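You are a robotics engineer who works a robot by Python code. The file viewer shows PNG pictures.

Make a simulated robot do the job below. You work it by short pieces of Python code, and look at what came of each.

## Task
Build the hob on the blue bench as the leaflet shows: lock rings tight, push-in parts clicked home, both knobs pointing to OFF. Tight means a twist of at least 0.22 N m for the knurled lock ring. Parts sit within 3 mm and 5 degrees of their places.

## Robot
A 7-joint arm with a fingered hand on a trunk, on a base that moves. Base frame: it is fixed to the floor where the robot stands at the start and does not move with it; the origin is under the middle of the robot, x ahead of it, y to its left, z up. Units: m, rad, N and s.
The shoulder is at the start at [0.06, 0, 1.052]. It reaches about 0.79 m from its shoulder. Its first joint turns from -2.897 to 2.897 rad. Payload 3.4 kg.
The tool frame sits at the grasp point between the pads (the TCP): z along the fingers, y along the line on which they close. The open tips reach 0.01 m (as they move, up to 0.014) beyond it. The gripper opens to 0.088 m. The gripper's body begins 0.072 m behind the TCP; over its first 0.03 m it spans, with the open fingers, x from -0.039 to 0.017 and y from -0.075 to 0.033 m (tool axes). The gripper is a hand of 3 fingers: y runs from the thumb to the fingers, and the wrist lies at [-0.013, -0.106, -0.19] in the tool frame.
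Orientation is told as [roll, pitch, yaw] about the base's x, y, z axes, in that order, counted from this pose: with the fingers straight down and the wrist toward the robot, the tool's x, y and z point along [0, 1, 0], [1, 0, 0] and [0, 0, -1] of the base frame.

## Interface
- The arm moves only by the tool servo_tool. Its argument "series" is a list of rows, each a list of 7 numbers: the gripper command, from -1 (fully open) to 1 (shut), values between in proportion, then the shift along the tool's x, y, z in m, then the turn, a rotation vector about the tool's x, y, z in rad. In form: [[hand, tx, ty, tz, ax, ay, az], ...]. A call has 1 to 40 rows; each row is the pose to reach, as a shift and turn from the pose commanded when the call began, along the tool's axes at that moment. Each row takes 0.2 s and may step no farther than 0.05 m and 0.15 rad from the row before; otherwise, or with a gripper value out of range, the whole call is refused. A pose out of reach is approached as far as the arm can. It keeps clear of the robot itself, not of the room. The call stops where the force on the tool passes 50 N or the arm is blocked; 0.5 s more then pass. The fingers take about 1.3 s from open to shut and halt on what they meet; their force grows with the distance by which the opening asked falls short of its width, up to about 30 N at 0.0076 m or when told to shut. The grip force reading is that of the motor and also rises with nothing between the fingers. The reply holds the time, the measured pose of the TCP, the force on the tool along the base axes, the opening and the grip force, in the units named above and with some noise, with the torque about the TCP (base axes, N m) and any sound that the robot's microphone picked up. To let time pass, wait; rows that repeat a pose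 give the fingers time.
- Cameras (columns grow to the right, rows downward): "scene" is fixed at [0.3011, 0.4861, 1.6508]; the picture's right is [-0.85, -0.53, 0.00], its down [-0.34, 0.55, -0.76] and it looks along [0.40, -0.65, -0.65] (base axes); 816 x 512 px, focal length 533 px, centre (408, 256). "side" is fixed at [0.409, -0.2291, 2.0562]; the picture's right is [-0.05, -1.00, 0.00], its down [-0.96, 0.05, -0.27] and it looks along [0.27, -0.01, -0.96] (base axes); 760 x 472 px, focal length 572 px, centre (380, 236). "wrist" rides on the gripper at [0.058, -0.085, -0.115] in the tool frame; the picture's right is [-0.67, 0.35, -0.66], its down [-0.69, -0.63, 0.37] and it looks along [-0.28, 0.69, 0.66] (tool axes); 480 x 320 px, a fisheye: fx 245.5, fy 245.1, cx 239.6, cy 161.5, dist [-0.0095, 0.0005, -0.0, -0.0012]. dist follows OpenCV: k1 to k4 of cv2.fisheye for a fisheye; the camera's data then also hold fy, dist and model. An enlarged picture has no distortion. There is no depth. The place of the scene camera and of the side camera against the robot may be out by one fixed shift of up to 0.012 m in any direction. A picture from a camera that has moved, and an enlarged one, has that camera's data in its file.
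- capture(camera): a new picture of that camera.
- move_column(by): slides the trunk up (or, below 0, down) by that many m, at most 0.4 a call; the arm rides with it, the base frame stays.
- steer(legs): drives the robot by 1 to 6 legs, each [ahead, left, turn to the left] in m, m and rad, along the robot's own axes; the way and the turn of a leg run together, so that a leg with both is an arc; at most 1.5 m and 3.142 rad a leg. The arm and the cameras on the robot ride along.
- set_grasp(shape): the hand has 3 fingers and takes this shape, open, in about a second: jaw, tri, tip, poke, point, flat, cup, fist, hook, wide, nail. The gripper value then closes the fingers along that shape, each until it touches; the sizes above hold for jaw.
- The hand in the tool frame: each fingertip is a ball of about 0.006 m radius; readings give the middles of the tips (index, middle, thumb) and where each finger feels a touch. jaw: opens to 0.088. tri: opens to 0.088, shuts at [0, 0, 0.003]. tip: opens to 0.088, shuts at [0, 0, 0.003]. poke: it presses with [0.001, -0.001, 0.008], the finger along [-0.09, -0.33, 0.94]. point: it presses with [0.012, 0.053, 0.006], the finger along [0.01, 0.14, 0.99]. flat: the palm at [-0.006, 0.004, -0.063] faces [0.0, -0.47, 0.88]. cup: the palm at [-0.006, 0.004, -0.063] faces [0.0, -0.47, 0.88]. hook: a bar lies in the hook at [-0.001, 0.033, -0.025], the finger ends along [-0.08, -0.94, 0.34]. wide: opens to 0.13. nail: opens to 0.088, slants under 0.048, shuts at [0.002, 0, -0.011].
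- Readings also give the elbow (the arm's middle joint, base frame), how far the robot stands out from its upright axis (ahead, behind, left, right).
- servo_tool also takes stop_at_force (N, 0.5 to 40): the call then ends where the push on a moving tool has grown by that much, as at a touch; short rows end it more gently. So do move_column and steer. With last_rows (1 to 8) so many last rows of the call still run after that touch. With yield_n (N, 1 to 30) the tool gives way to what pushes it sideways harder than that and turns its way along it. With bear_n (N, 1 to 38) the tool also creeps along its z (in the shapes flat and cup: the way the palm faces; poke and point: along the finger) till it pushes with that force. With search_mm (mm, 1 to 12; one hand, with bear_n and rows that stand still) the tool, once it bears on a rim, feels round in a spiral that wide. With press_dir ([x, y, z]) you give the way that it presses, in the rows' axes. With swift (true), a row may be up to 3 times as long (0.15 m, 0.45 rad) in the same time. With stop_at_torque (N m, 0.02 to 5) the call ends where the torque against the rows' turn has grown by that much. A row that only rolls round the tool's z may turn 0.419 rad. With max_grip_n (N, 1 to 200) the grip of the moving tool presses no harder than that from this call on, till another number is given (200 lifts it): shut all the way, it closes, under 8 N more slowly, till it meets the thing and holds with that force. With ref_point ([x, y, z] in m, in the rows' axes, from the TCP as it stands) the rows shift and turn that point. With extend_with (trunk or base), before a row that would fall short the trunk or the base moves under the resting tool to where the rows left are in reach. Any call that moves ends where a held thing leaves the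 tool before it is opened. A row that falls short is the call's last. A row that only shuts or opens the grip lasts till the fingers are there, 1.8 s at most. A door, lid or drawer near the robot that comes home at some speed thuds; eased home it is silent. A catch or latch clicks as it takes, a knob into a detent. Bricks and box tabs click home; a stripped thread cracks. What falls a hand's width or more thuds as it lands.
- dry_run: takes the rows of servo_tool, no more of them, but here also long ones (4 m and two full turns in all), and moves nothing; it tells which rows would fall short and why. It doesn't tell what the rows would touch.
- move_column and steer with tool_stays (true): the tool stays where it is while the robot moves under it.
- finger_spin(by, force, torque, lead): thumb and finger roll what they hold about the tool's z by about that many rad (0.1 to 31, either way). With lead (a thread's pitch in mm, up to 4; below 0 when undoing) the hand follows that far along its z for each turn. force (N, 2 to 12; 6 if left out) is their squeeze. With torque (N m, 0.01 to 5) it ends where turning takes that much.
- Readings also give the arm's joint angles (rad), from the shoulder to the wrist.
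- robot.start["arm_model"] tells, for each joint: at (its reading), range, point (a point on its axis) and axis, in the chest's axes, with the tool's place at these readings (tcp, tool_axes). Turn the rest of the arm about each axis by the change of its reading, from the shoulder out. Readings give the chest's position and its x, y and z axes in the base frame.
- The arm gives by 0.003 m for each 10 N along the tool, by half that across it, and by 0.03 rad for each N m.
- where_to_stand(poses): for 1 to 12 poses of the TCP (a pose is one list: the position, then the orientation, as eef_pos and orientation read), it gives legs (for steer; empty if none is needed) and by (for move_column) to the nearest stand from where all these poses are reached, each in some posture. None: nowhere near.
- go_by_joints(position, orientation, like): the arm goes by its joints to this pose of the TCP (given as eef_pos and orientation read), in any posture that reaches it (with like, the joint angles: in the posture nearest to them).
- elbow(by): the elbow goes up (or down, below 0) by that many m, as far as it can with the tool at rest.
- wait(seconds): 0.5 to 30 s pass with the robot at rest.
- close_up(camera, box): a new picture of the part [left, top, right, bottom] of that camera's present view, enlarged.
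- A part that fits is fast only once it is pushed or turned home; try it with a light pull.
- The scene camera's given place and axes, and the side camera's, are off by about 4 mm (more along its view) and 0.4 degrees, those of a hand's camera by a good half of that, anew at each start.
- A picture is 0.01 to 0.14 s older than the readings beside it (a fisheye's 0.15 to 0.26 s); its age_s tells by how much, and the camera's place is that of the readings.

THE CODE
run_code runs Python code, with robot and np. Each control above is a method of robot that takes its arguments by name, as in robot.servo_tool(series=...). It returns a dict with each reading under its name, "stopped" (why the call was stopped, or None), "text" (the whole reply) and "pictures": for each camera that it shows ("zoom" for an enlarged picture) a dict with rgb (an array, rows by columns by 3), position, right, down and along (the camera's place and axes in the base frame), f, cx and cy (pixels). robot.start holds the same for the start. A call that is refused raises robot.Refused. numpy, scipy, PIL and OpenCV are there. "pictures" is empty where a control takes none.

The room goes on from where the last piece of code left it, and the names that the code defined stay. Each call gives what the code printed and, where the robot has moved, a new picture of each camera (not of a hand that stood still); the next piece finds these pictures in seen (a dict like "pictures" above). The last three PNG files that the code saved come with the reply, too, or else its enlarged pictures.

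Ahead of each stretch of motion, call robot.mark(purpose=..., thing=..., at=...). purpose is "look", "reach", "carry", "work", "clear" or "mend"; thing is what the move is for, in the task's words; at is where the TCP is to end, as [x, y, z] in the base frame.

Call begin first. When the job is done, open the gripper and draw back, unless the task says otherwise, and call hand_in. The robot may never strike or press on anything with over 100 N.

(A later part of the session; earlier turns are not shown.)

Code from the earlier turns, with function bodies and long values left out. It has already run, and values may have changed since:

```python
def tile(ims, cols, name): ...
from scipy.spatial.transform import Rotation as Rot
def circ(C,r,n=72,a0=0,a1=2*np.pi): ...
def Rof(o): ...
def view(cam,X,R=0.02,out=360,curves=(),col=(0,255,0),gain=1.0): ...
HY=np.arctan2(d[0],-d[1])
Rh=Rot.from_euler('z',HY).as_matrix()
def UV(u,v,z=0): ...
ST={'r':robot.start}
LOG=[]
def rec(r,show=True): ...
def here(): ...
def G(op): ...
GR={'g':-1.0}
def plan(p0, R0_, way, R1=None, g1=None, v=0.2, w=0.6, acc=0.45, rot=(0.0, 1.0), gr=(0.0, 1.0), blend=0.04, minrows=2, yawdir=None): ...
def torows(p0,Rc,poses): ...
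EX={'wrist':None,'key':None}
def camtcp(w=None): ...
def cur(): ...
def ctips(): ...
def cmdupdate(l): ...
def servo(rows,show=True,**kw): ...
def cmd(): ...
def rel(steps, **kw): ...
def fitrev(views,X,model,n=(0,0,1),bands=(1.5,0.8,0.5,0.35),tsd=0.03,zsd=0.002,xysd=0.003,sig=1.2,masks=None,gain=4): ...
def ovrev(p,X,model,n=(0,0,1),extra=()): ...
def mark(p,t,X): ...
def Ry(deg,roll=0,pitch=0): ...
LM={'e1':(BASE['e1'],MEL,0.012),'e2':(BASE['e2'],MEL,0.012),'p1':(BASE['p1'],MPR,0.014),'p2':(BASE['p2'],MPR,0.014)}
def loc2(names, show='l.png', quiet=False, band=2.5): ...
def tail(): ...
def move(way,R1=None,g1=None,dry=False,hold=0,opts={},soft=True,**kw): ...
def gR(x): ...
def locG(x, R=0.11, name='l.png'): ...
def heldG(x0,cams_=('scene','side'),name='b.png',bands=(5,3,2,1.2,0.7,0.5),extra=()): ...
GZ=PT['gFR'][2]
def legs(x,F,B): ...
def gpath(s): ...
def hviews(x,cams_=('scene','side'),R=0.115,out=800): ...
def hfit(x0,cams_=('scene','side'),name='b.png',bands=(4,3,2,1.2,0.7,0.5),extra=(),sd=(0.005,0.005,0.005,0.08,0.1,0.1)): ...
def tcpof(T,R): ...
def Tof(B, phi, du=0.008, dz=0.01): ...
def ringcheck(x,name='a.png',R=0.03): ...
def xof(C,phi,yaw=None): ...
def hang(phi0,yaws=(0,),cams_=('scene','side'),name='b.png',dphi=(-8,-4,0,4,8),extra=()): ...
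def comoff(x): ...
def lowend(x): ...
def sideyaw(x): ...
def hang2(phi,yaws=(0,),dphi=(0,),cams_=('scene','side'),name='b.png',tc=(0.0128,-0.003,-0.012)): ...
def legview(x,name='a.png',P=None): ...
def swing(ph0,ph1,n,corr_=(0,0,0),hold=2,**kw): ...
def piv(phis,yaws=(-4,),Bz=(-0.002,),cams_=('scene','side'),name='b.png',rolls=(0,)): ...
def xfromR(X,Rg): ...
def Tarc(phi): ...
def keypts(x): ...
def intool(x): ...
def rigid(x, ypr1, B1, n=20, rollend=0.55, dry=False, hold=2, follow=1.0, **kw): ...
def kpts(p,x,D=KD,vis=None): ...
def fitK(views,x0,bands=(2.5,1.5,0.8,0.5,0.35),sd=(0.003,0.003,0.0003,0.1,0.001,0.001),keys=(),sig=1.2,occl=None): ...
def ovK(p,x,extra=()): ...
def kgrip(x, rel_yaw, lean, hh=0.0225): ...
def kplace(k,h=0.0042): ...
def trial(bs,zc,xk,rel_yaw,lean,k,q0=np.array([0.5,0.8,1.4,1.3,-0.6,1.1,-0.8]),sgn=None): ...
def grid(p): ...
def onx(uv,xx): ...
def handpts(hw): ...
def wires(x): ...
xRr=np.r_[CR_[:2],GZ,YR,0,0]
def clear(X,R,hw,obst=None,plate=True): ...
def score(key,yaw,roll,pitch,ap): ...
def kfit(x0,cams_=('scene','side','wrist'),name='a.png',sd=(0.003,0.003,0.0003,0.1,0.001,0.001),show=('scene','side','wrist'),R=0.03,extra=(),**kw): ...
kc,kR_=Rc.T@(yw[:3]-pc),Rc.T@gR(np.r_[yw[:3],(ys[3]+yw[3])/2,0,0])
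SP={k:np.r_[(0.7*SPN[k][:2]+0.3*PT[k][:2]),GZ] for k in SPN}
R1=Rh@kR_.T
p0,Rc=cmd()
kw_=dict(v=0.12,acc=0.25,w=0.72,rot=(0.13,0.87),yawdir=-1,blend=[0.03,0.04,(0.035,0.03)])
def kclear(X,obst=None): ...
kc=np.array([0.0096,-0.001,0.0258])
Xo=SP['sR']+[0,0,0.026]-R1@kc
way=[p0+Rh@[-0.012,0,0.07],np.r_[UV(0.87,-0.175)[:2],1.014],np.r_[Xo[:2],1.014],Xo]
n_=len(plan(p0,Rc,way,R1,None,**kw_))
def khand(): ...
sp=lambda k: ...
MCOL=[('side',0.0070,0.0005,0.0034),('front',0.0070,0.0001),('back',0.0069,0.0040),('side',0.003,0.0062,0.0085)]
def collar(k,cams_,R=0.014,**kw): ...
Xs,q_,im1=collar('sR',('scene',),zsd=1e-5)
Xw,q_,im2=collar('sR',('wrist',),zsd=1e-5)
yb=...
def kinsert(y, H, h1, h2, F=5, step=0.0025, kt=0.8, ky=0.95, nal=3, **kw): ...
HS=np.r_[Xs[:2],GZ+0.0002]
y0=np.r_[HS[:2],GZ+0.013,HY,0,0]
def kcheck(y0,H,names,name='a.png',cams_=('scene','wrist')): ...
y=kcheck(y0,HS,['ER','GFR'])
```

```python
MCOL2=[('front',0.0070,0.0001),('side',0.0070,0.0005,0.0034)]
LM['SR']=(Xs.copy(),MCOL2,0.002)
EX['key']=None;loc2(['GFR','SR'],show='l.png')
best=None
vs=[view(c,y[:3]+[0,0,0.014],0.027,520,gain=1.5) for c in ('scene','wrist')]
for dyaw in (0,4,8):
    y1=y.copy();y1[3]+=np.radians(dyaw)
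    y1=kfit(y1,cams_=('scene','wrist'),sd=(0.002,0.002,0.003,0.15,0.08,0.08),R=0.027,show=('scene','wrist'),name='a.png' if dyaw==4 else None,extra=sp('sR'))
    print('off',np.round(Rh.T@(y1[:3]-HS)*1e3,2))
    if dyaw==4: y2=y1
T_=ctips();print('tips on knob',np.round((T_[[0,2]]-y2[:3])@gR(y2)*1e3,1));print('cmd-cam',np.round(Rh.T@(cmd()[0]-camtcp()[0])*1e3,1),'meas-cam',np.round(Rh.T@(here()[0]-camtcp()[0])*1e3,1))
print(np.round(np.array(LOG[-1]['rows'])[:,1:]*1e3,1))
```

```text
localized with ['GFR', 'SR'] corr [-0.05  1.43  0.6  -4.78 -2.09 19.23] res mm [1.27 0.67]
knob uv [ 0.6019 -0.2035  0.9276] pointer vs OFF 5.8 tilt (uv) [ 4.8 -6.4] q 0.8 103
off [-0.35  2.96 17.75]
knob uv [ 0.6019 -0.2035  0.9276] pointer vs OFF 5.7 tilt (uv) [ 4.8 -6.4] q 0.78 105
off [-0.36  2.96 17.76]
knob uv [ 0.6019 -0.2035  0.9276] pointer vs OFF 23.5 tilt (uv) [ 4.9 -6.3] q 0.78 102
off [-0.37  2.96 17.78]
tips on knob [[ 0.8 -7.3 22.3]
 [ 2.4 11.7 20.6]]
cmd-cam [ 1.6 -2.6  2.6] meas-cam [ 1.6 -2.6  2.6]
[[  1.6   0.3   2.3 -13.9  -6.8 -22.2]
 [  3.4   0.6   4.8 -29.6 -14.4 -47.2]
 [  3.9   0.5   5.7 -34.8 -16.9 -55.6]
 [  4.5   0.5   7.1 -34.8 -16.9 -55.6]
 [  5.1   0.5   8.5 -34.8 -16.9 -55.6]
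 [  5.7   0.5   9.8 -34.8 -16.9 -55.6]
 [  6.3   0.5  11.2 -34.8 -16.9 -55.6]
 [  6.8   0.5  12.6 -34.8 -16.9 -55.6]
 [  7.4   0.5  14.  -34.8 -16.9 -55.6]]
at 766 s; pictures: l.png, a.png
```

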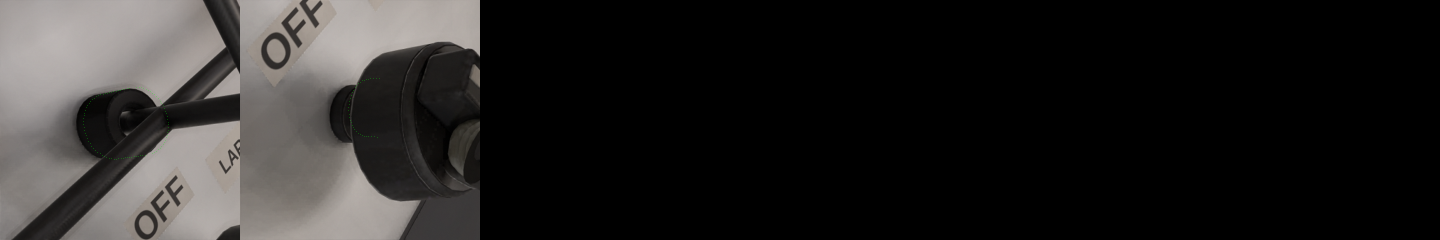

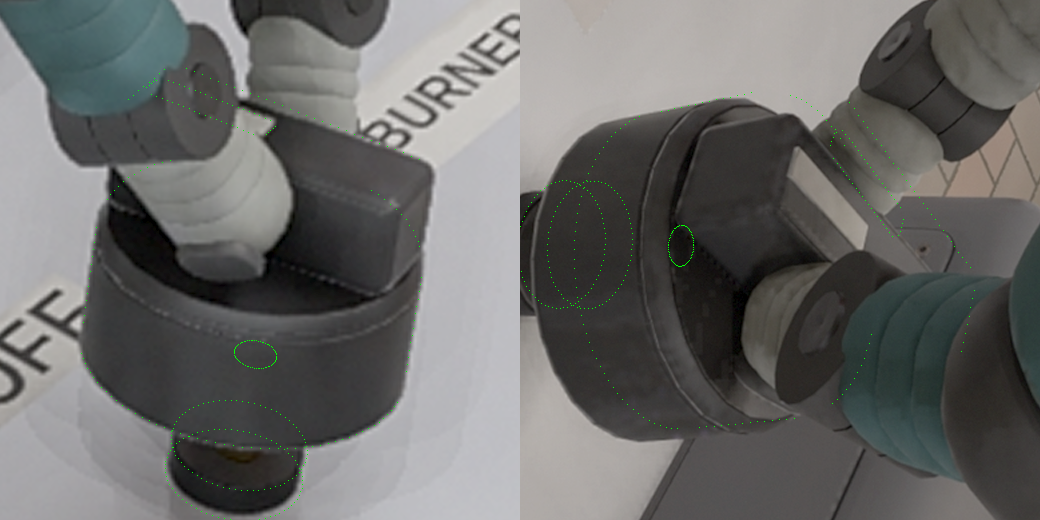

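```python
EX['key']=None
xRr=heldG(xRr,name=None,bands=(2,1.2,0.7,0.5));legs(xRr,'gFR','gBR')
locG(xRr,name=None)
def kbest(y0,dyaws=(-4,0,4,8),cams_=('scene','wrist'),name='a.png',extra=(),sd=(0.002,0.002,0.003,0.15,0.08,0.08)):
    vs=[view(c,y0[:3]+[0,0,0.012],0.028,560,gain=1.5) for c in cams_];pc,Rc=camtcp();ft=np.array(ST['r']['fingertips']);Q,Rr=handpts((ft[0,1]-ft[2,1])/2*1e3);W=pc+Q@Rc.T
    def occl(p,P):
        D=P-p['position'];L=np.linalg.norm(D,axis=1);D=D/L[:,None];E=W-p['position'];t=D@E.T;dd=np.sqrt(np.maximum((E*E).sum(1)-t*t,0))
        return 1.0*~((dd<Rr+0.0008)&(t>0.03)&(t<L[:,None]+0.004)).any(1)
    out=[]
    for dw in dyaws:
        y1=y0.copy();y1[3]+=np.radians(dw);y1,q_,n_,_=fitK(vs,y1,sd=sd,occl=occl,bands=(2.5,1.5,0.8,0.5,0.35));out.append((q_*n_,y1,q_,n_))
    out.sort(key=lambda o:-o[0]);y=out[0][1]
    print([(round(np.degrees((o[1][3]-HY+np.pi)%(2*np.pi)-np.pi),1),int(o[0])) for o in out])
    if name: tile([ovK(p,y,extra) for p in vs],len(vs),name)
    print('knob uv',np.round(Rh.T@y[:3],4),'pointer vs OFF',round(np.degrees((y[3]-HY+np.pi)%(2*np.pi)-np.pi),1),'tilt (uv)',np.degrees(Rh.T@gR(y)[:,2])[:2].round(1),'q',round(out[0][2],2),out[0][3]);return y
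y=kbest(y,dyaws=(-3,0,3,6,9),extra=[circ(Xs,0.007),circ(Xs+[0,0,0.004],0.007),circ(Xs+[0,0,0.0168],0.0022)]);print('off',np.round(Rh.T@(y[:3]-HS)*1e3,2))
T_=ctips();print('tips on knob',np.round((T_[[0,2]]-y[:3])@gR(y)*1e3,1));print('meas-cam',np.round(Rh.T@(here()[0]-camtcp()[0])*1e3,1))
```

```text
support [ 0.6682 -0.3582  0.9093] yaw -12.43 tilt rotvec deg [ 0.   -0.04] q 0.9
front leg [-0.46 -0.56 -0.37] back leg [-0.46 -0.5  -0.3 ] feet [-0.31 -0.33]
support fit q 0.68 corr [ 2.46  0.28  1.94  0.02 -2.1   1.19]
[(np.float64(11.8), 153), (np.float64(11.7), 151), (np.float64(11.7), 150), (np.float64(11.7), 150), (np.float64(11.7), 149)]
knob uv [ 0.6023 -0.2042  0.9267] pointer vs OFF 11.8 tilt (uv) [ 5.1 -7. ] q 0.75 204
off [ 0.09  2.24 16.85]
tips on knob [[-1.5 -8.9 25.5]
 [ 1.9  9.9 23.7]]
meas-cam [2.  0.6 0.5]
at 766 s; pictures: a.png
```

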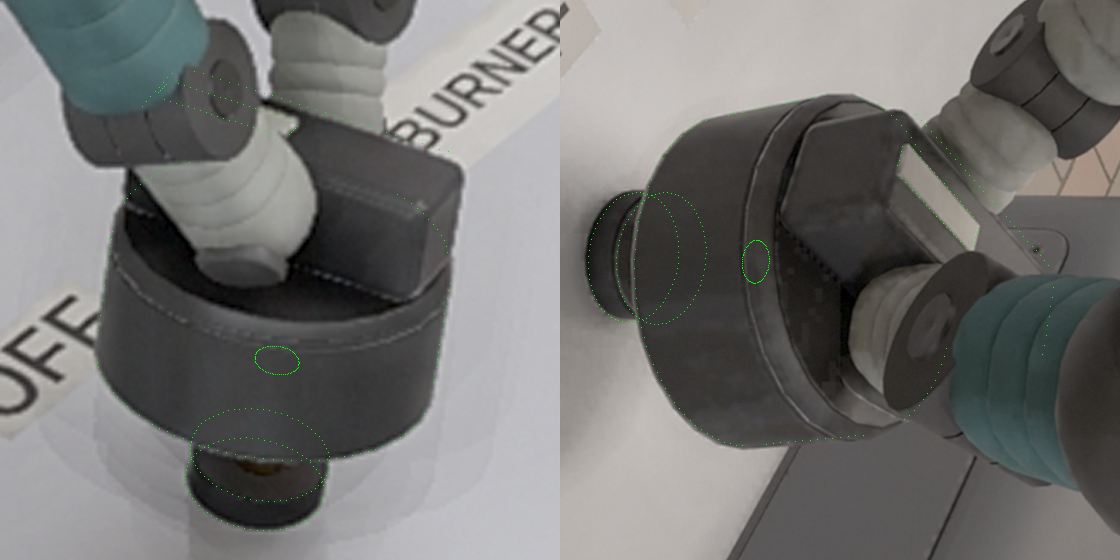

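```python
def kalign(y,H,h,kt=0.9,ky=0.9,n=4,hold=2,lift=0.0,**kw):
    pc,Rc=cur();X=y[:3];dy=(HY-y[3]+np.pi)%(2*np.pi)-np.pi;rv=Rot.from_rotvec([0,0,dy*ky])*Rot.from_rotvec(np.cross(gR(y)[:,2],[0,0,1])*kt);rv=rv.as_rotvec();st=[];A=np.array(H)+[0,0,h]
    for t in np.arange(1,n+1)/n:
        a=t*t*(3-2*t);Ra=Rot.from_rotvec(rv*a).as_matrix();st.append((X+(A-X)*[a,a,min(1,t*2.5)]-(pc+Ra@(X-pc)),None,rv*a))
    return rel(st+[st[-1]]*hold,**kw)
mark('mend','knob',HS+[0,0,0.03])
r=kalign(y,HS,0.0195,n=6);print(LOG[-1].get('touch'))
EX['key']=None;locG(xRr,name=None)
ex_=[circ(Xs,0.007),circ(Xs+[0,0,0.004],0.007),circ(Xs+[0,0,0.0168],0.0022)]
y=kbest(np.r_[HS[:2],GZ+0.0195,HY,0,0],dyaws=(-5,0,5),extra=ex_);print('off',np.round(Rh.T@(y[:3]-HS)*1e3,2))
T_=ctips();print('tips on knob',np.round((T_[[0,2]]-y[:3])@gR(y)*1e3,1));print('meas-cam',np.round(Rh.T@(here()[0]-camtcp()[0])*1e3,1))
```

```text
clock: 768.1 | eef_pos: [0.545, -0.3295, 0.9575] | orientation: [-0.338, -0.123, -1.948] | force: [0.3, -0.2, -1.5] | mean force: [0.35, -0.17, -0.23] | wrist_torque: [-0.01, 0.0, -0.03] | opening: 0.0082 | finger_force: 16.0 | fingertips: [[0.0006, 0.009, 0.0033], [-0.0072, -0.0018, -0.0492], [0.004, -0.0092, 0.0022]] | touch: [[0.0015, 0.0059, 0.003], -, [0.0032, -0.0071, 0.0028]] | joints allow a turn about the tool's z of: [0.873, -5.411]
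[[0.0015, 0.0059, 0.003], None, [0.0032, -0.0071, 0.0028]]
support fit q 0.68 corr [ 0.03 -0.06  2.4  -0.4  -1.15 -1.22]
[(np.float64(-21.8), 135), (np.float64(-21.1), 132), (np.float64(6.5), 116)]
knob uv [ 0.6038 -0.2121  0.9286] pointer vs OFF -21.8 tilt (uv) [-2.6  9.5] q 0.66 204
off [ 1.52 -5.63 18.72]
tips on knob [[ 0.1 -9.  24.8]
 [-0.5  9.5 25.1]]
meas-cam [1.4 1.3 1.1]
at 768 s; pictures: scene, wrist, side, a.png
```

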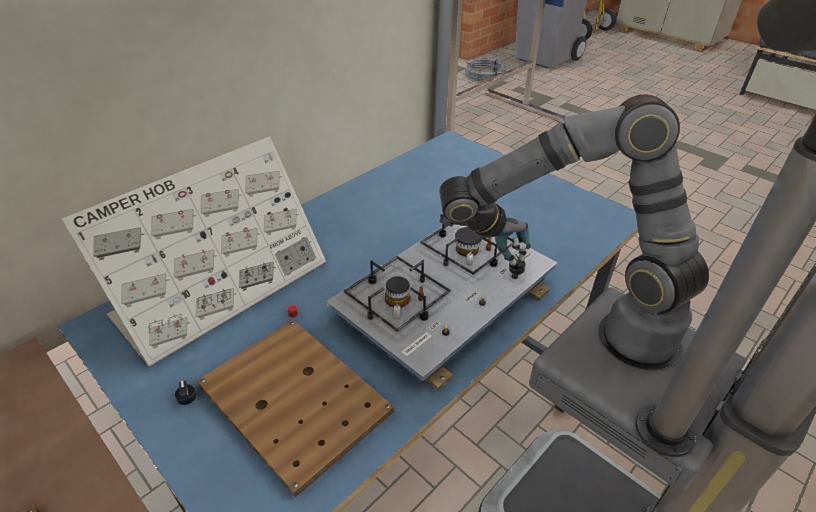

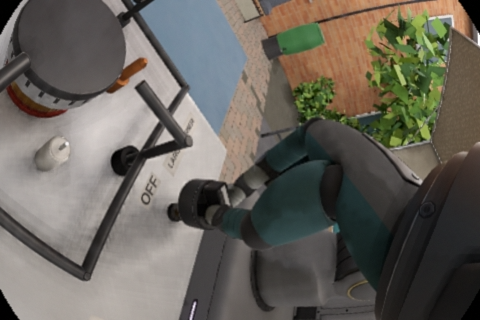

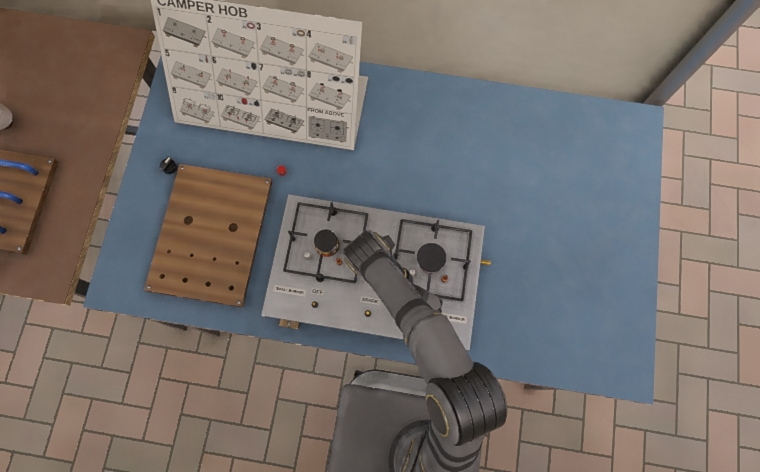

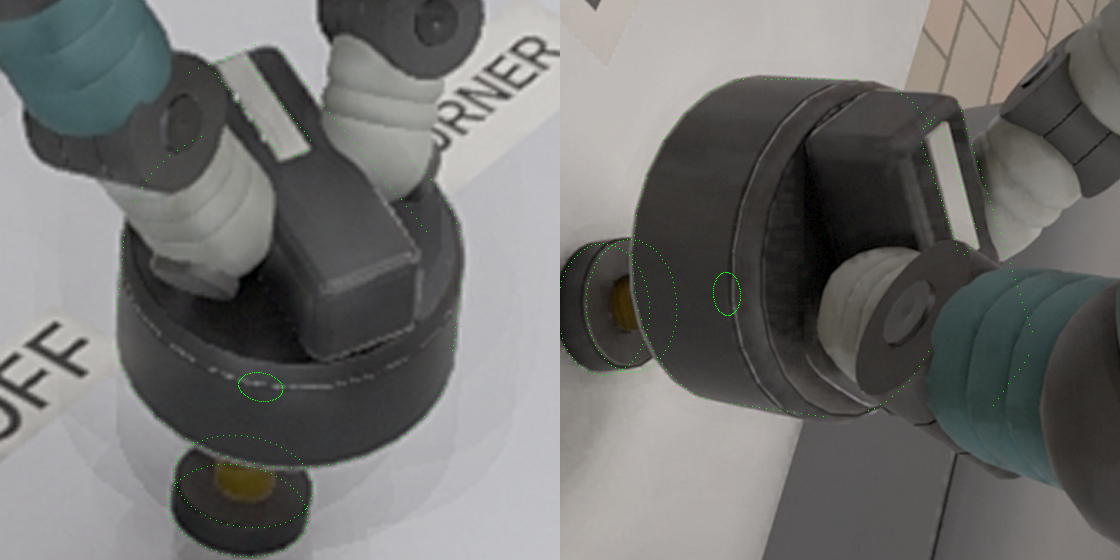

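```python
y=kbest(y,dyaws=(0,),name=None)
r=kalign(y,HS,0.0200,kt=1.0,ky=1.0,n=8);print(LOG[-1].get('touch'))
def kmeas(H,Xc,xsup,h=0.0195,name='a.png',dyaws=(-5,0,5)):
    EX['key']=None;locG(xsup,name=None)
    y=kbest(np.r_[H[:2],GZ+h,HY,0,0],dyaws=dyaws,name=name,extra=[circ(Xc,0.007),circ(Xc+[0,0,0.004],0.007),circ(Xc+[0,0,0.0168],0.0022)]);print('off',np.round(Rh.T@(y[:3]-H)*1e3,2))
    T_=ctips();print('tips on knob',np.round((T_[[0,2]]-y[:3])@gR(y)*1e3,1).tolist(),'meas-cam',np.round(Rh.T@(here()[0]-camtcp()[0])*1e3,1));return y
y=kmeas(HS,Xs,xRr)
```

```text
[(np.float64(-27.6), 151)]
knob uv [ 0.6038 -0.2125  0.9289] pointer vs OFF -27.6 tilt (uv) [-2.8 12.7] q 0.64 235
clock: 771.0 | eef_pos: [0.5448, -0.3313, 0.959] | orientation: [-0.422, 0.088, -1.47] | force: [0.3, -0.6, 0.8] | mean force: [-0.08, -0.14, -0.4] | wrist_torque: [-0.03, -0.04, -0.03] | opening: 0.0077 | finger_force: 15.4 | fingertips: [[0.0008, 0.0101, 0.0028], [-0.0072, -0.0018, -0.0492], [-0.0002, -0.0093, 0.0022]] | touch: [[0.0011, 0.0068, 0.0033], -, [-0.0002, -0.0047, 0.0019]] | joints allow a turn about the tool's z of: [1.571, -4.538]
[[0.0011, 0.0068, 0.0033], None, [-0.0002, -0.0047, 0.0019]]
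support fit q 0.71 corr [-0.01  0.39  1.48  1.15 -2.04  0.39]
[(np.float64(15.7), 137), (np.float64(15.7), 137), (np.float64(15.7), 129)]
knob uv [ 0.5992 -0.203   0.9314] pointer vs OFF 15.7 tilt (uv) [  3.7 -10.5] q 0.61 225
off [-3.05  3.52 21.59]
tips on knob [[1.2, -10.1, 25.5], [-0.3, 9.2, 24.4]] meas-cam [ 0.8 -0.3  0.8]
at 771 s; pictures: scene, wrist, side, a.png
```

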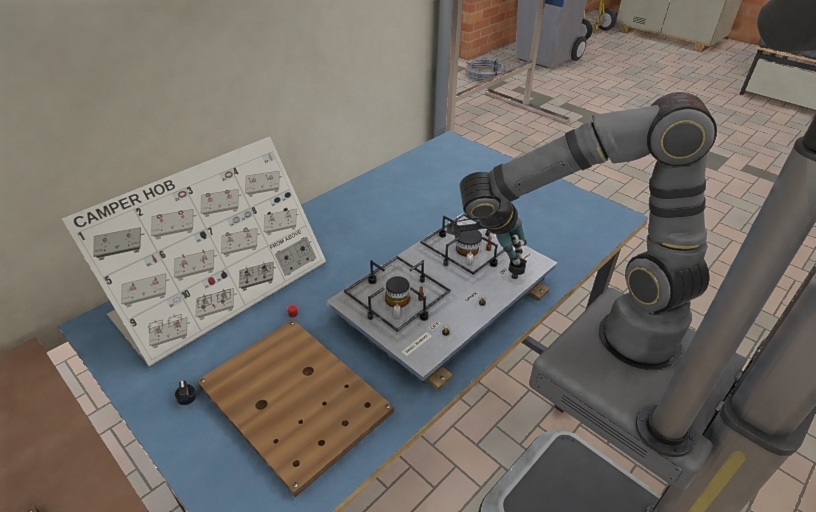

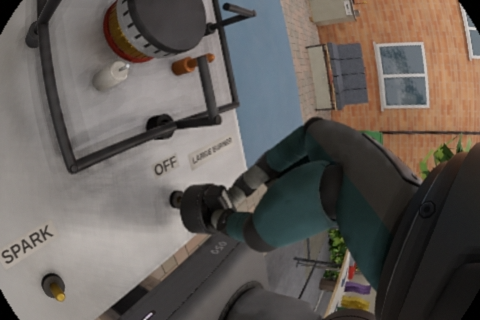

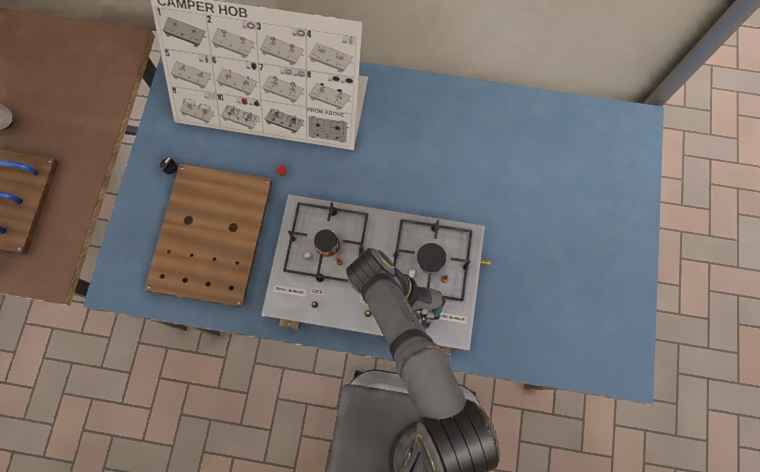

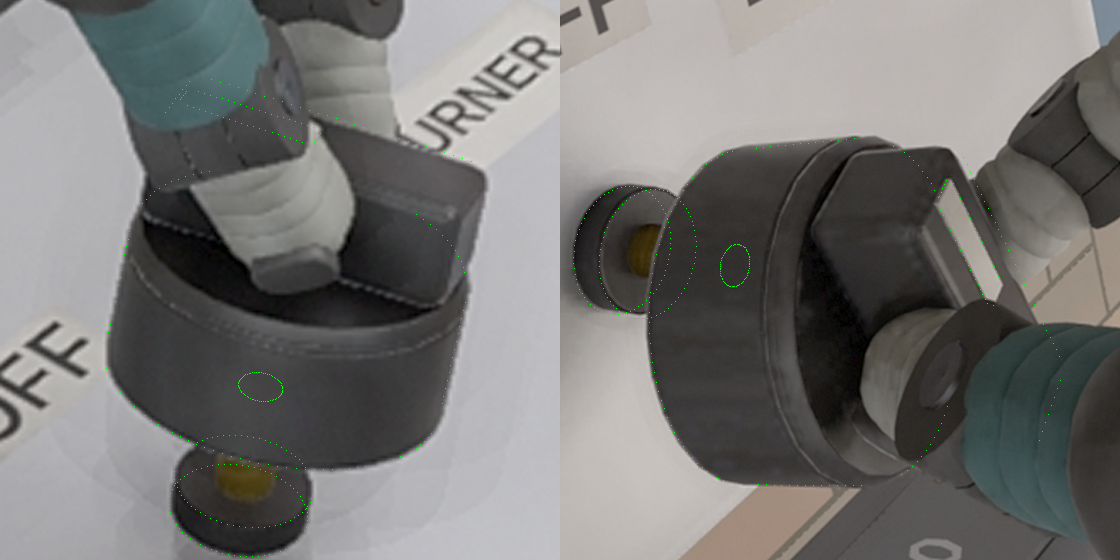

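```python
pc,Rc=camtcp()
kc2,kR2=Rc.T@(y[:3]-pc),Rc.T@gR(y);print(kc2.round(4),kc.round(4));print('turn in tool vs grip (deg)',np.degrees(Rot.from_matrix(kR2@kR_.T).as_rotvec()).round(1))
Ra=Rof(LOG[-4]['orientation']);print(LOG[-4]['clock'],'arrival',np.degrees(Rot.from_matrix(Ra.T@gR(yb)@kR_.T).as_rotvec()).round(1),(Ra.T@(yb[:3]-np.array(LOG[-4]['eef_pos']))).round(4))
for i in (-3,-2,-1): print(LOG[i]['clock'],LOG[i]['fingertips'],LOG[i]['touch'],LOG[i]['finger_force'],LOG[i]['wrist_torque'])
ims=[]
for k in range(3):
    ims.append(view('wrist',y[:3]+[0,0,0.014],0.03,500,gain=1.8)['rgb'])
tile([ims[0],view('scene',y[:3]+[0,0,0.014],0.03,500,gain=1.8)['rgb'],view('side',y[:3]+[0,0,0.014],0.03,500,gain=1.8)['rgb']],3,'a.png')
```

```text
[ 0.01   -0.0027  0.0253] [ 0.0096 -0.001   0.0258]
turn in tool vs grip (deg) [7.2 0.7 1.7]
764.4 arrival [2.3 1.3 3.5] [ 0.0093 -0.0017  0.0255]
766.4 [[0.0019, 0.009, 0.0031], [-0.0072, -0.0018, -0.0492], [0.0015, -0.0102, 0.0023]] [[0.0002, 0.0062, 0.0032], None, [0.0013, -0.0062, 0.0022]] 16.0 [-0.03, -0.02, 0.01]
768.1 [[0.0006, 0.009, 0.0033], [-0.0072, -0.0018, -0.0492], [0.004, -0.0092, 0.0022]] [[0.0015, 0.0059, 0.003], None, [0.0032, -0.0071, 0.0028]] 16.0 [-0.01, 0.0, -0.03]
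771.0 [[0.0008, 0.0101, 0.0028], [-0.0072, -0.0018, -0.0492], [-0.0002, -0.0093, 0.0022]] [[0.0011, 0.0068, 0.0033], None, [-0.0002, -0.0047, 0.0019]] 15.4 [-0.03, -0.04, -0.03]
at 771 s; pictures: a.png
```

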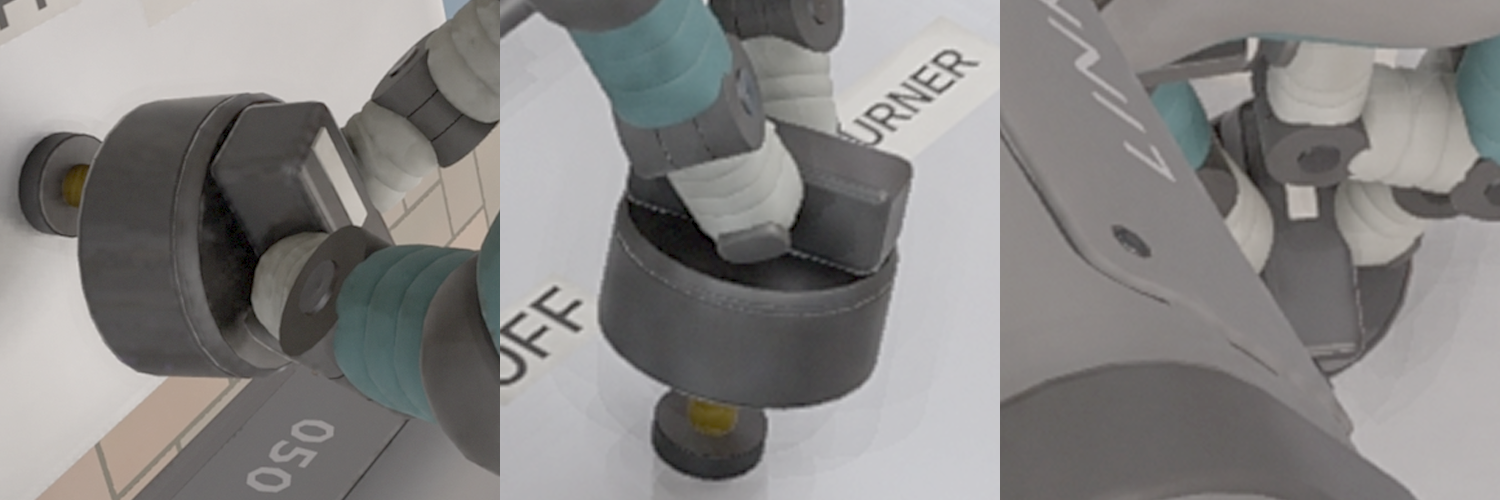

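```python
print([(i,r['shape'],r['opening'],r['finger_force'],np.round(np.array(r['fingertips'])*1e3,1).tolist()) for i,r in enumerate(LOG) if r.get('shape') in('jaw','tri') and r['finger_force']>5][:14])
SD=np.r_[UV(0.603,-0.152)[:2],GZ]
pc,Rc=cur();X=y[:3];dy=(HY-y[3]+np.pi)%(2*np.pi)-np.pi
Rr=Rot.from_rotvec([0,0,dy*0.9])*Rot.from_rotvec(np.cross(gR(y)[:,2],[0,0,1])*0.75)
p0,R0c=cmd();R1=Rr.as_matrix()@R0c;pe=p0+(SD+[0,0,0.004]-(pc+Rr.apply(X-pc)))
mark('mend','knob',pe-[0,0,0.004])
r=move([np.r_[(p0+(pe-p0)*0.15)[:2],p0[2]+0.004],np.r_[pe[:2],p0[2]+0.003],pe],R1,None,v=0.07,rot=(0.1,0.8),blend=0.012)
r=rel([((0,0,-z),None) for z in (0.0015,0.003,0.0042,0.0054,0.0066)],stop_at_force=2.5)
EX['key']=None;locG(xRr,name=None);y=kbest(np.r_[SD,HY,0,0],dyaws=(-8,0,8))
```

```text
[(5, 'jaw', 0.0417, 5.4, [[4.9, 28.4, 3.4], [-9.1, 26.0, 2.8], [-0.2, -28.2, 3.1]])]
clock: 772.8 | eef_pos: [0.559, -0.2784, 0.9412] | orientation: [-0.426, -0.059, -1.709] | force: [-0.5, 0.7, -0.9] | wrist_torque: [-0.02, 0.04, -0.03] | opening: 0.0077 | finger_force: 15.4 | fingertips: [[0.0011, 0.0093, 0.0034], [-0.0072, -0.0018, -0.0492], [-0.0002, -0.0093, 0.0022]] | touch: [[0.0013, 0.007, 0.0035], -, [-0.0007, -0.0051, 0.0022]] | joints allow a turn about the tool's z of: [1.222, -5.061]
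clock: 774.4 | eef_pos: [0.5604, -0.2783, 0.937] | orientation: [-0.426, -0.059, -1.709] | force: [-0.5, 0.2, 2.2] | wrist_torque: [0.0, -0.02, -0.06] | opening: 0.0082 | finger_force: 15.6 | fingertips: [[0.0011, 0.0093, 0.0034], [-0.0072, -0.0018, -0.0492], [-0.0002, -0.0093, 0.0022]] | touch: [[0.0009, 0.0059, 0.0037], -, [0.0004, -0.0066, 0.0017]] | joints allow a turn about the tool's z of: [1.222, -5.236] | stopped in row 5: the force on the tool changed by as much as was asked; the commanded pose now lies on the row's line, as far along as the tool got
support fit q 0.73 corr [ 0.48 -0.35  0.7  -0.83 -1.27 -0.68]
[(np.float64(-2.3), 146), (np.float64(-2.3), 146), (np.float64(-2.2), 145)]
knob uv [ 0.6032 -0.1528  0.9095] pointer vs OFF -2.3 tilt (uv) [ 0.2 -0.4] q 0.65 226
at 774 s; pictures: scene, wrist, side, a.png
```

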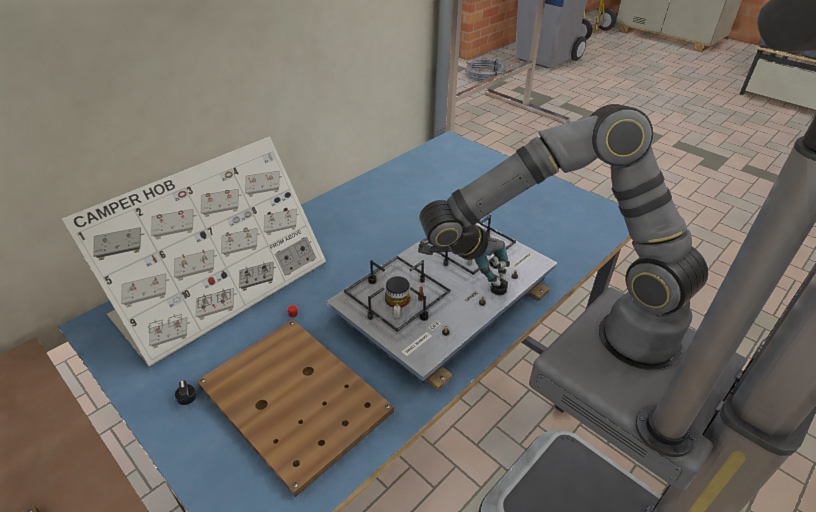

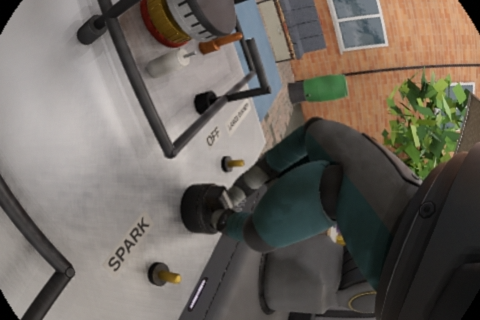

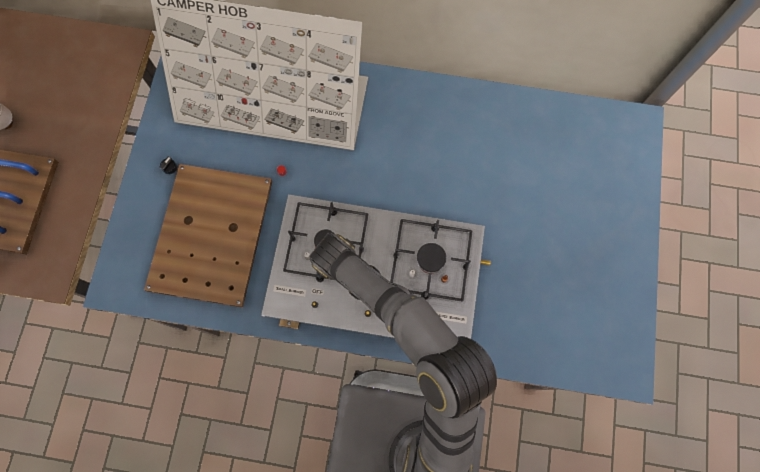

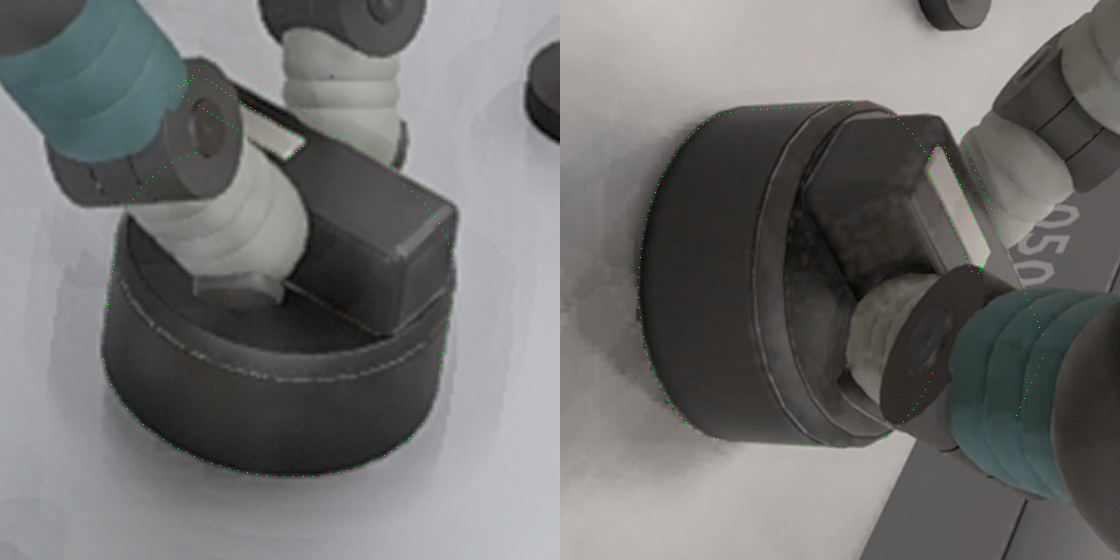

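```python
RV=Ry(-90);p0,Rc=cmd();pe=np.r_[y[:2],GZ+0.046]
def kjaw(y,R,hh=0.0095): return y[:3]+[0,0,hh]-R@np.array([-0.0012,-0.0003,0.003])
poses=[(p0,Rc,G(0.016)),(p0,Rc,G(0.026))];g_old=GR['g'];GR['g']=G(0.026)
P_=plan(p0,Rc,[p0+[0,0,0.010],pe],RV,G(0.05),v=0.04,w=0.5,rot=(0.1,1),gr=(0,0.8),blend=0.005)
chk_=poses+P_+[(kjaw(y,RV),RV,0),(kjaw(np.r_[HS+[0,0,0.025],0,0,0],RV),RV,0),(kjaw(np.r_[HS,0,0,0],RV),RV,0)]
txt=robot.dry_run(series=torows(p0,Rc,chk_))['text'];print(len(P_),txt.split('\nfingertips')[0])
if 'every row is in reach' in txt:
    r=servo(torows(p0,Rc,poses+P_))
    rec(robot.set_grasp(shape='jaw'));GR['g']=-1;LOG[-1]['reset']=True;cmdupdate(LOG[-1])
    EX['key']=None;locG(xRr,name=None);y=kbest(y,dyaws=(0,),cams_=('scene','wrist'),sd=(0.002,0.002,0.0005,0.15,0.005,0.005))
else: GR['g']=g_old
```

```text
6 every row is in reach
clock: 777.6 | eef_pos: [0.5561, -0.2775, 0.9562] | orientation: [-0.001, 0.0, -1.791] | force: [-0.3, -0.1, 0.2] | wrist_torque: [0.04, 0.03, -0.01] | opening: 0.0496 | finger_force: 0.1 | fingertips: [[-0.0004, 0.0298, 0.0037], [-0.0076, -0.003, -0.0409], [0.0007, -0.0312, 0.0031]] | joints allow a turn about the tool's z of: [0.698, -1.047]
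clock: 778.5 | eef_pos: [0.5563, -0.2775, 0.9563] | orientation: [-0.001, 0.0, -1.79] | force: [-0.1, 0.2, 0.3] | wrist_torque: [0.03, 0.0, 0.02] | opening: 0.0788 | finger_force: 0.0 | fingertips: [[0.0055, 0.0478, 0.003], [-0.0081, 0.0431, 0.004], [-0.0008, -0.0487, 0.0014]]
support fit q 0.8 corr [ 0.06 -0.12  1.41  1.63 -0.49 -0.99]
[(np.float64(-0.4), 152)]
knob uv [ 0.6028 -0.1518  0.9095] pointer vs OFF -0.4 tilt (uv) [ 0.2 -0.2] q 0.55 276
at 781 s; pictures: scene, wrist, side, a.png
```

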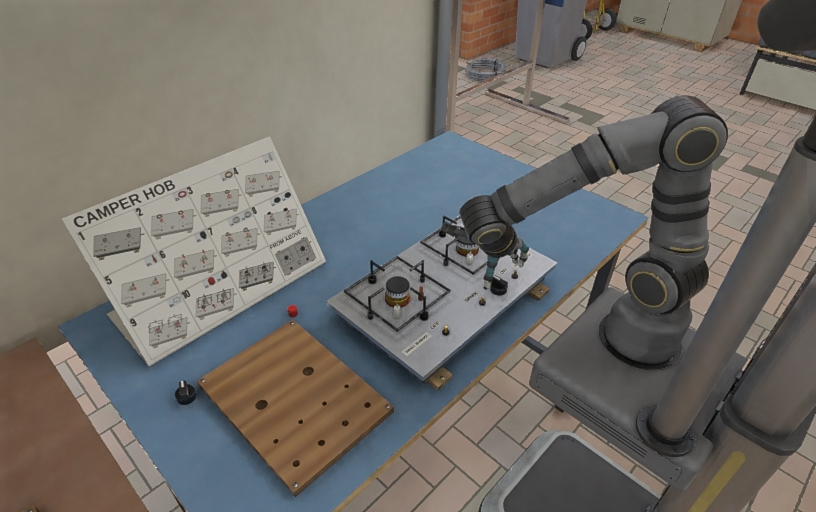

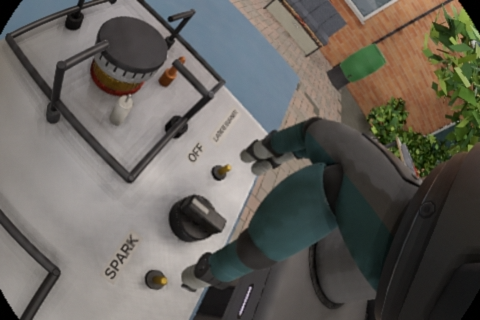

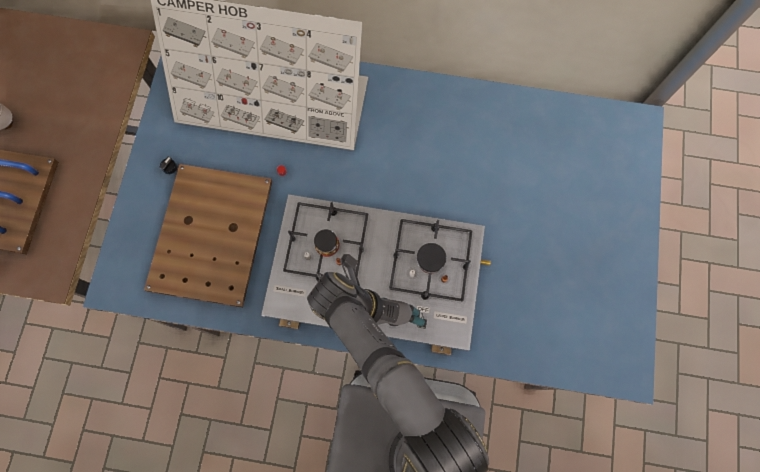

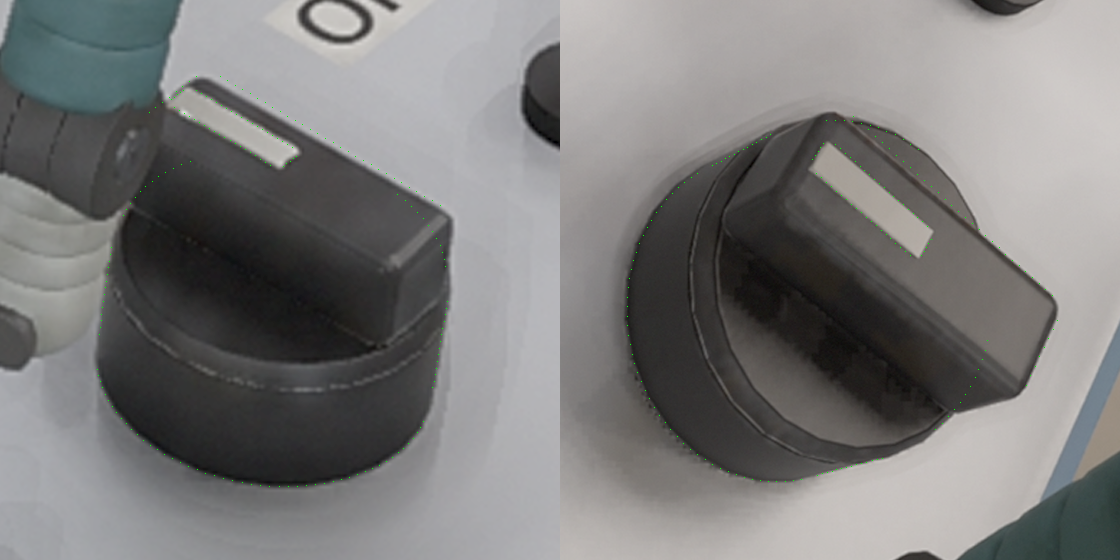

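```python
pc,Rc=cur();d=kjaw(y,Rc)-(0.7*pc+0.3*here()[0]);print(np.round(Rh.T@d*1e3,1))
st=[(d*[a,a,b],G(o)) for a,b,o in ((0.3,0.05,0.07),(0.6,0.15,0.056),(0.9,0.3,0.047),(1,0.5,0.046),(1,0.75,0.046),(1,0.93,0.046),(1,1,0.046),(1,1,0.040),(1,1,0.035),(1,1,0.026),(1,1,0.026))]
r=rel(st,max_grip_n=14);print(LOG[-1].get('touch'))
EX['key']=None;locG(xRr,name=None);y=kbest(y,dyaws=(-3,0,3),sd=(0.002,0.002,0.0005,0.15,0.02,0.02))
T_=ctips();print('tips on knob',np.round((T_-y[:3])@gR(y)*1e3,1).tolist())
pc,Rc=camtcp();kc,kR_=Rc.T@(y[:3]-pc),Rc.T@gR(y)
```

```text
[  2.8   1.3 -34.3]
clock: 787.0 | eef_pos: [0.558, -0.2761, 0.9227] | orientation: [-0.001, 0.0, -1.791] | force: [-1.2, 0.4, 0.3] | mean force: [0.0, 0.01, 0.28] | wrist_torque: [-0.02, 0.01, -0.02] | opening: 0.0293 | finger_force: 14.0 | fingertips: [[0.0053, 0.0207, 0.0035], [-0.0084, 0.0211, 0.0025], [0.0, -0.0182, 0.0016]] | touch: [[0.0038, 0.0187, 0.003], [-0.008, 0.017, 0.0022], [-0.001, -0.0134, 0.0021]] | joints allow a turn about the tool's z of: [0.698, -0.873]
[[0.0038, 0.0187, 0.003], [-0.008, 0.017, 0.0022], [-0.001, -0.0134, 0.0021]]
support fit q 0.74 corr [ 1.19 -0.02  1.61 -0.69 -2.13 -0.95]
[(np.float64(3.9), 146), (np.float64(4.0), 146), (np.float64(3.8), 142)]
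knob uv [ 0.6023 -0.1542  0.9092] pointer vs OFF 3.9 tilt (uv) [-0.5 -0.9] q 0.83 175
tips on knob [[5.0, -18.9, 8.9], [-8.7, -18.3, 10.1], [2.5, 20.3, 10.3]]
at 787 s; pictures: scene, wrist, side, a.png
```

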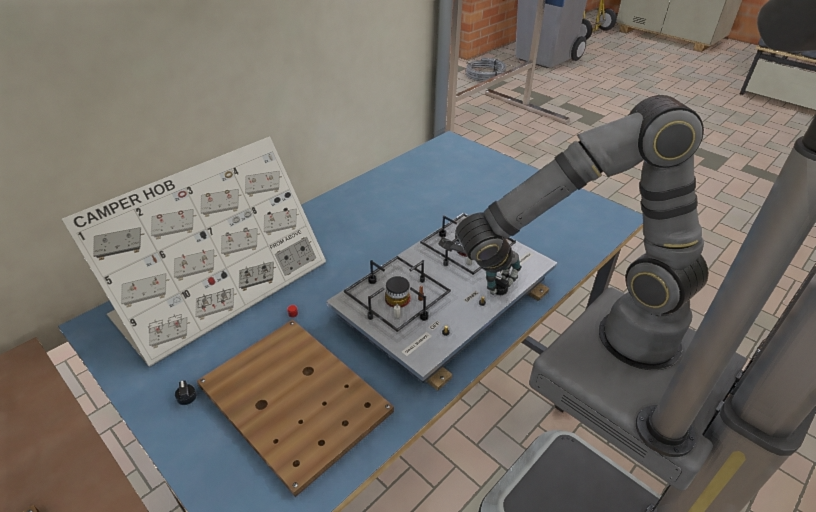

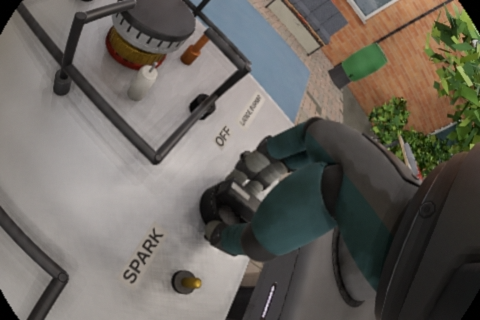

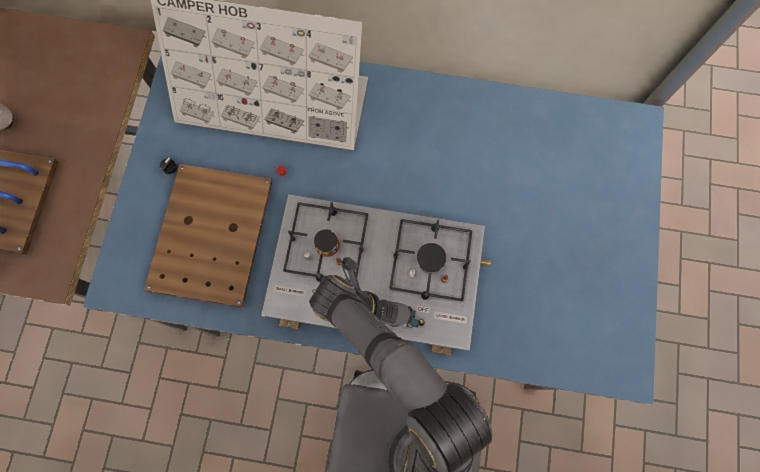

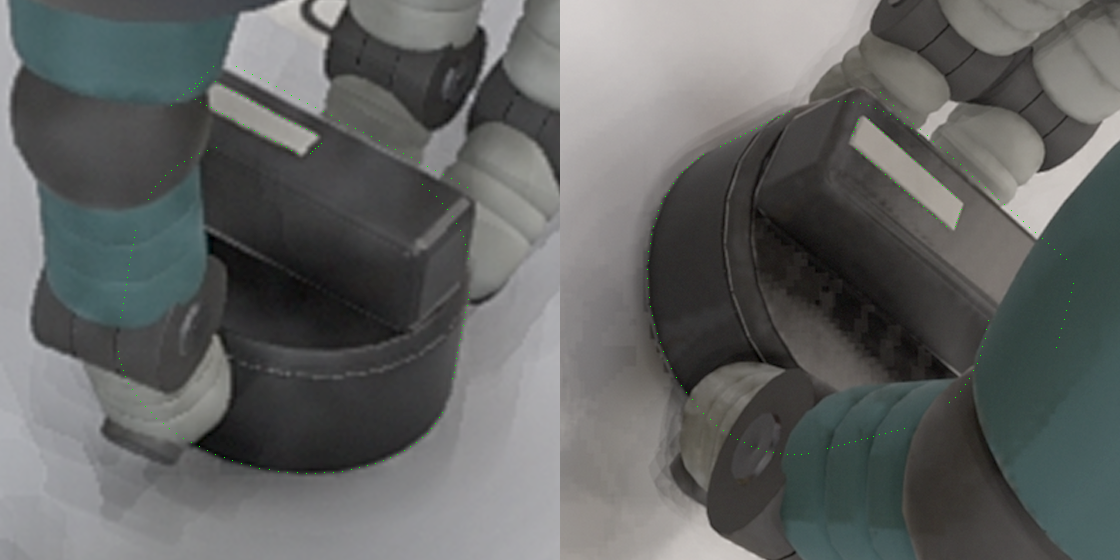

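```python
p0,R0c=cmd();pc,Rc=camtcp();Rz_=Rot.from_euler('z',HY-y[3]).as_matrix();R1=Rz_@R0c
pe=p0+(HS+[0,0,0.0205]-(pc+Rz_@(y[:3]-pc)))
mark('carry','knob',pe-[0,0,0.0165])
r=move([np.r_[p0[:2],pe[2]+0.006],np.r_[pe[:2],pe[2]+0.006],pe],R1,None,v=0.06,acc=0.2,rot=(0.2,0.8),blend=[(0.008,0.010),(0.012,0.004)],hold=3)
print(LOG[-1].get('touch'))
y=kmeas(HS,Xs,xRr,h=0.0205,dyaws=(-3,0,3))
pc,Rc=camtcp();print('in tool',(Rc.T@(y[:3]-pc)*1e3).round(1),(kc*1e3).round(1),np.degrees(Rot.from_matrix(Rc.T@gR(y)@kR_.T).as_rotvec()).round(1))
```

```text
clock: 790.0 | eef_pos: [0.5468, -0.328, 0.943] | orientation: [0.002, -0.001, -1.849] | force: [-0.2, -0.6, 0.3] | mean force: [0.16, 0.22, 0.01] | wrist_torque: [-0.01, -0.02, 0.0] | opening: 0.0281 | finger_force: 8.7 | fingertips: [[0.0053, 0.0207, 0.0035], [-0.0084, 0.0211, 0.0025], [0.0, -0.0182, 0.0016]] | touch: [[0.003, 0.0188, 0.0029], [-0.0076, 0.0169, 0.0031], [-0.001, -0.0143, 0.0018]] | joints allow a turn about the tool's z of: [0.873, -0.698]
[[0.003, 0.0188, 0.0029], [-0.0076, 0.0169, 0.0031], [-0.001, -0.0143, 0.0018]]
support fit q 0.74 corr [ 1.3  -0.45  1.46 -0.34 -1.76  1.48]
[(np.float64(0.7), 153), (np.float64(0.8), 153), (np.float64(0.7), 152)]
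knob uv [ 0.602  -0.2067  0.93  ] pointer vs OFF 0.7 tilt (uv) [ 0.3 -1.3] q 0.81 188
off [-0.25 -0.19 20.11]
tips on knob [[5.0, -19.2, 9.4], [2.7, 20.0, 10.4]] meas-cam [0.8 1.  0.6]
in tool [-1.3  1.7 12.4] [-0.9  2.1 12.2] [ 0.4 -1.1 -0.3]
at 790 s; pictures: scene, wrist, side, a.png
```

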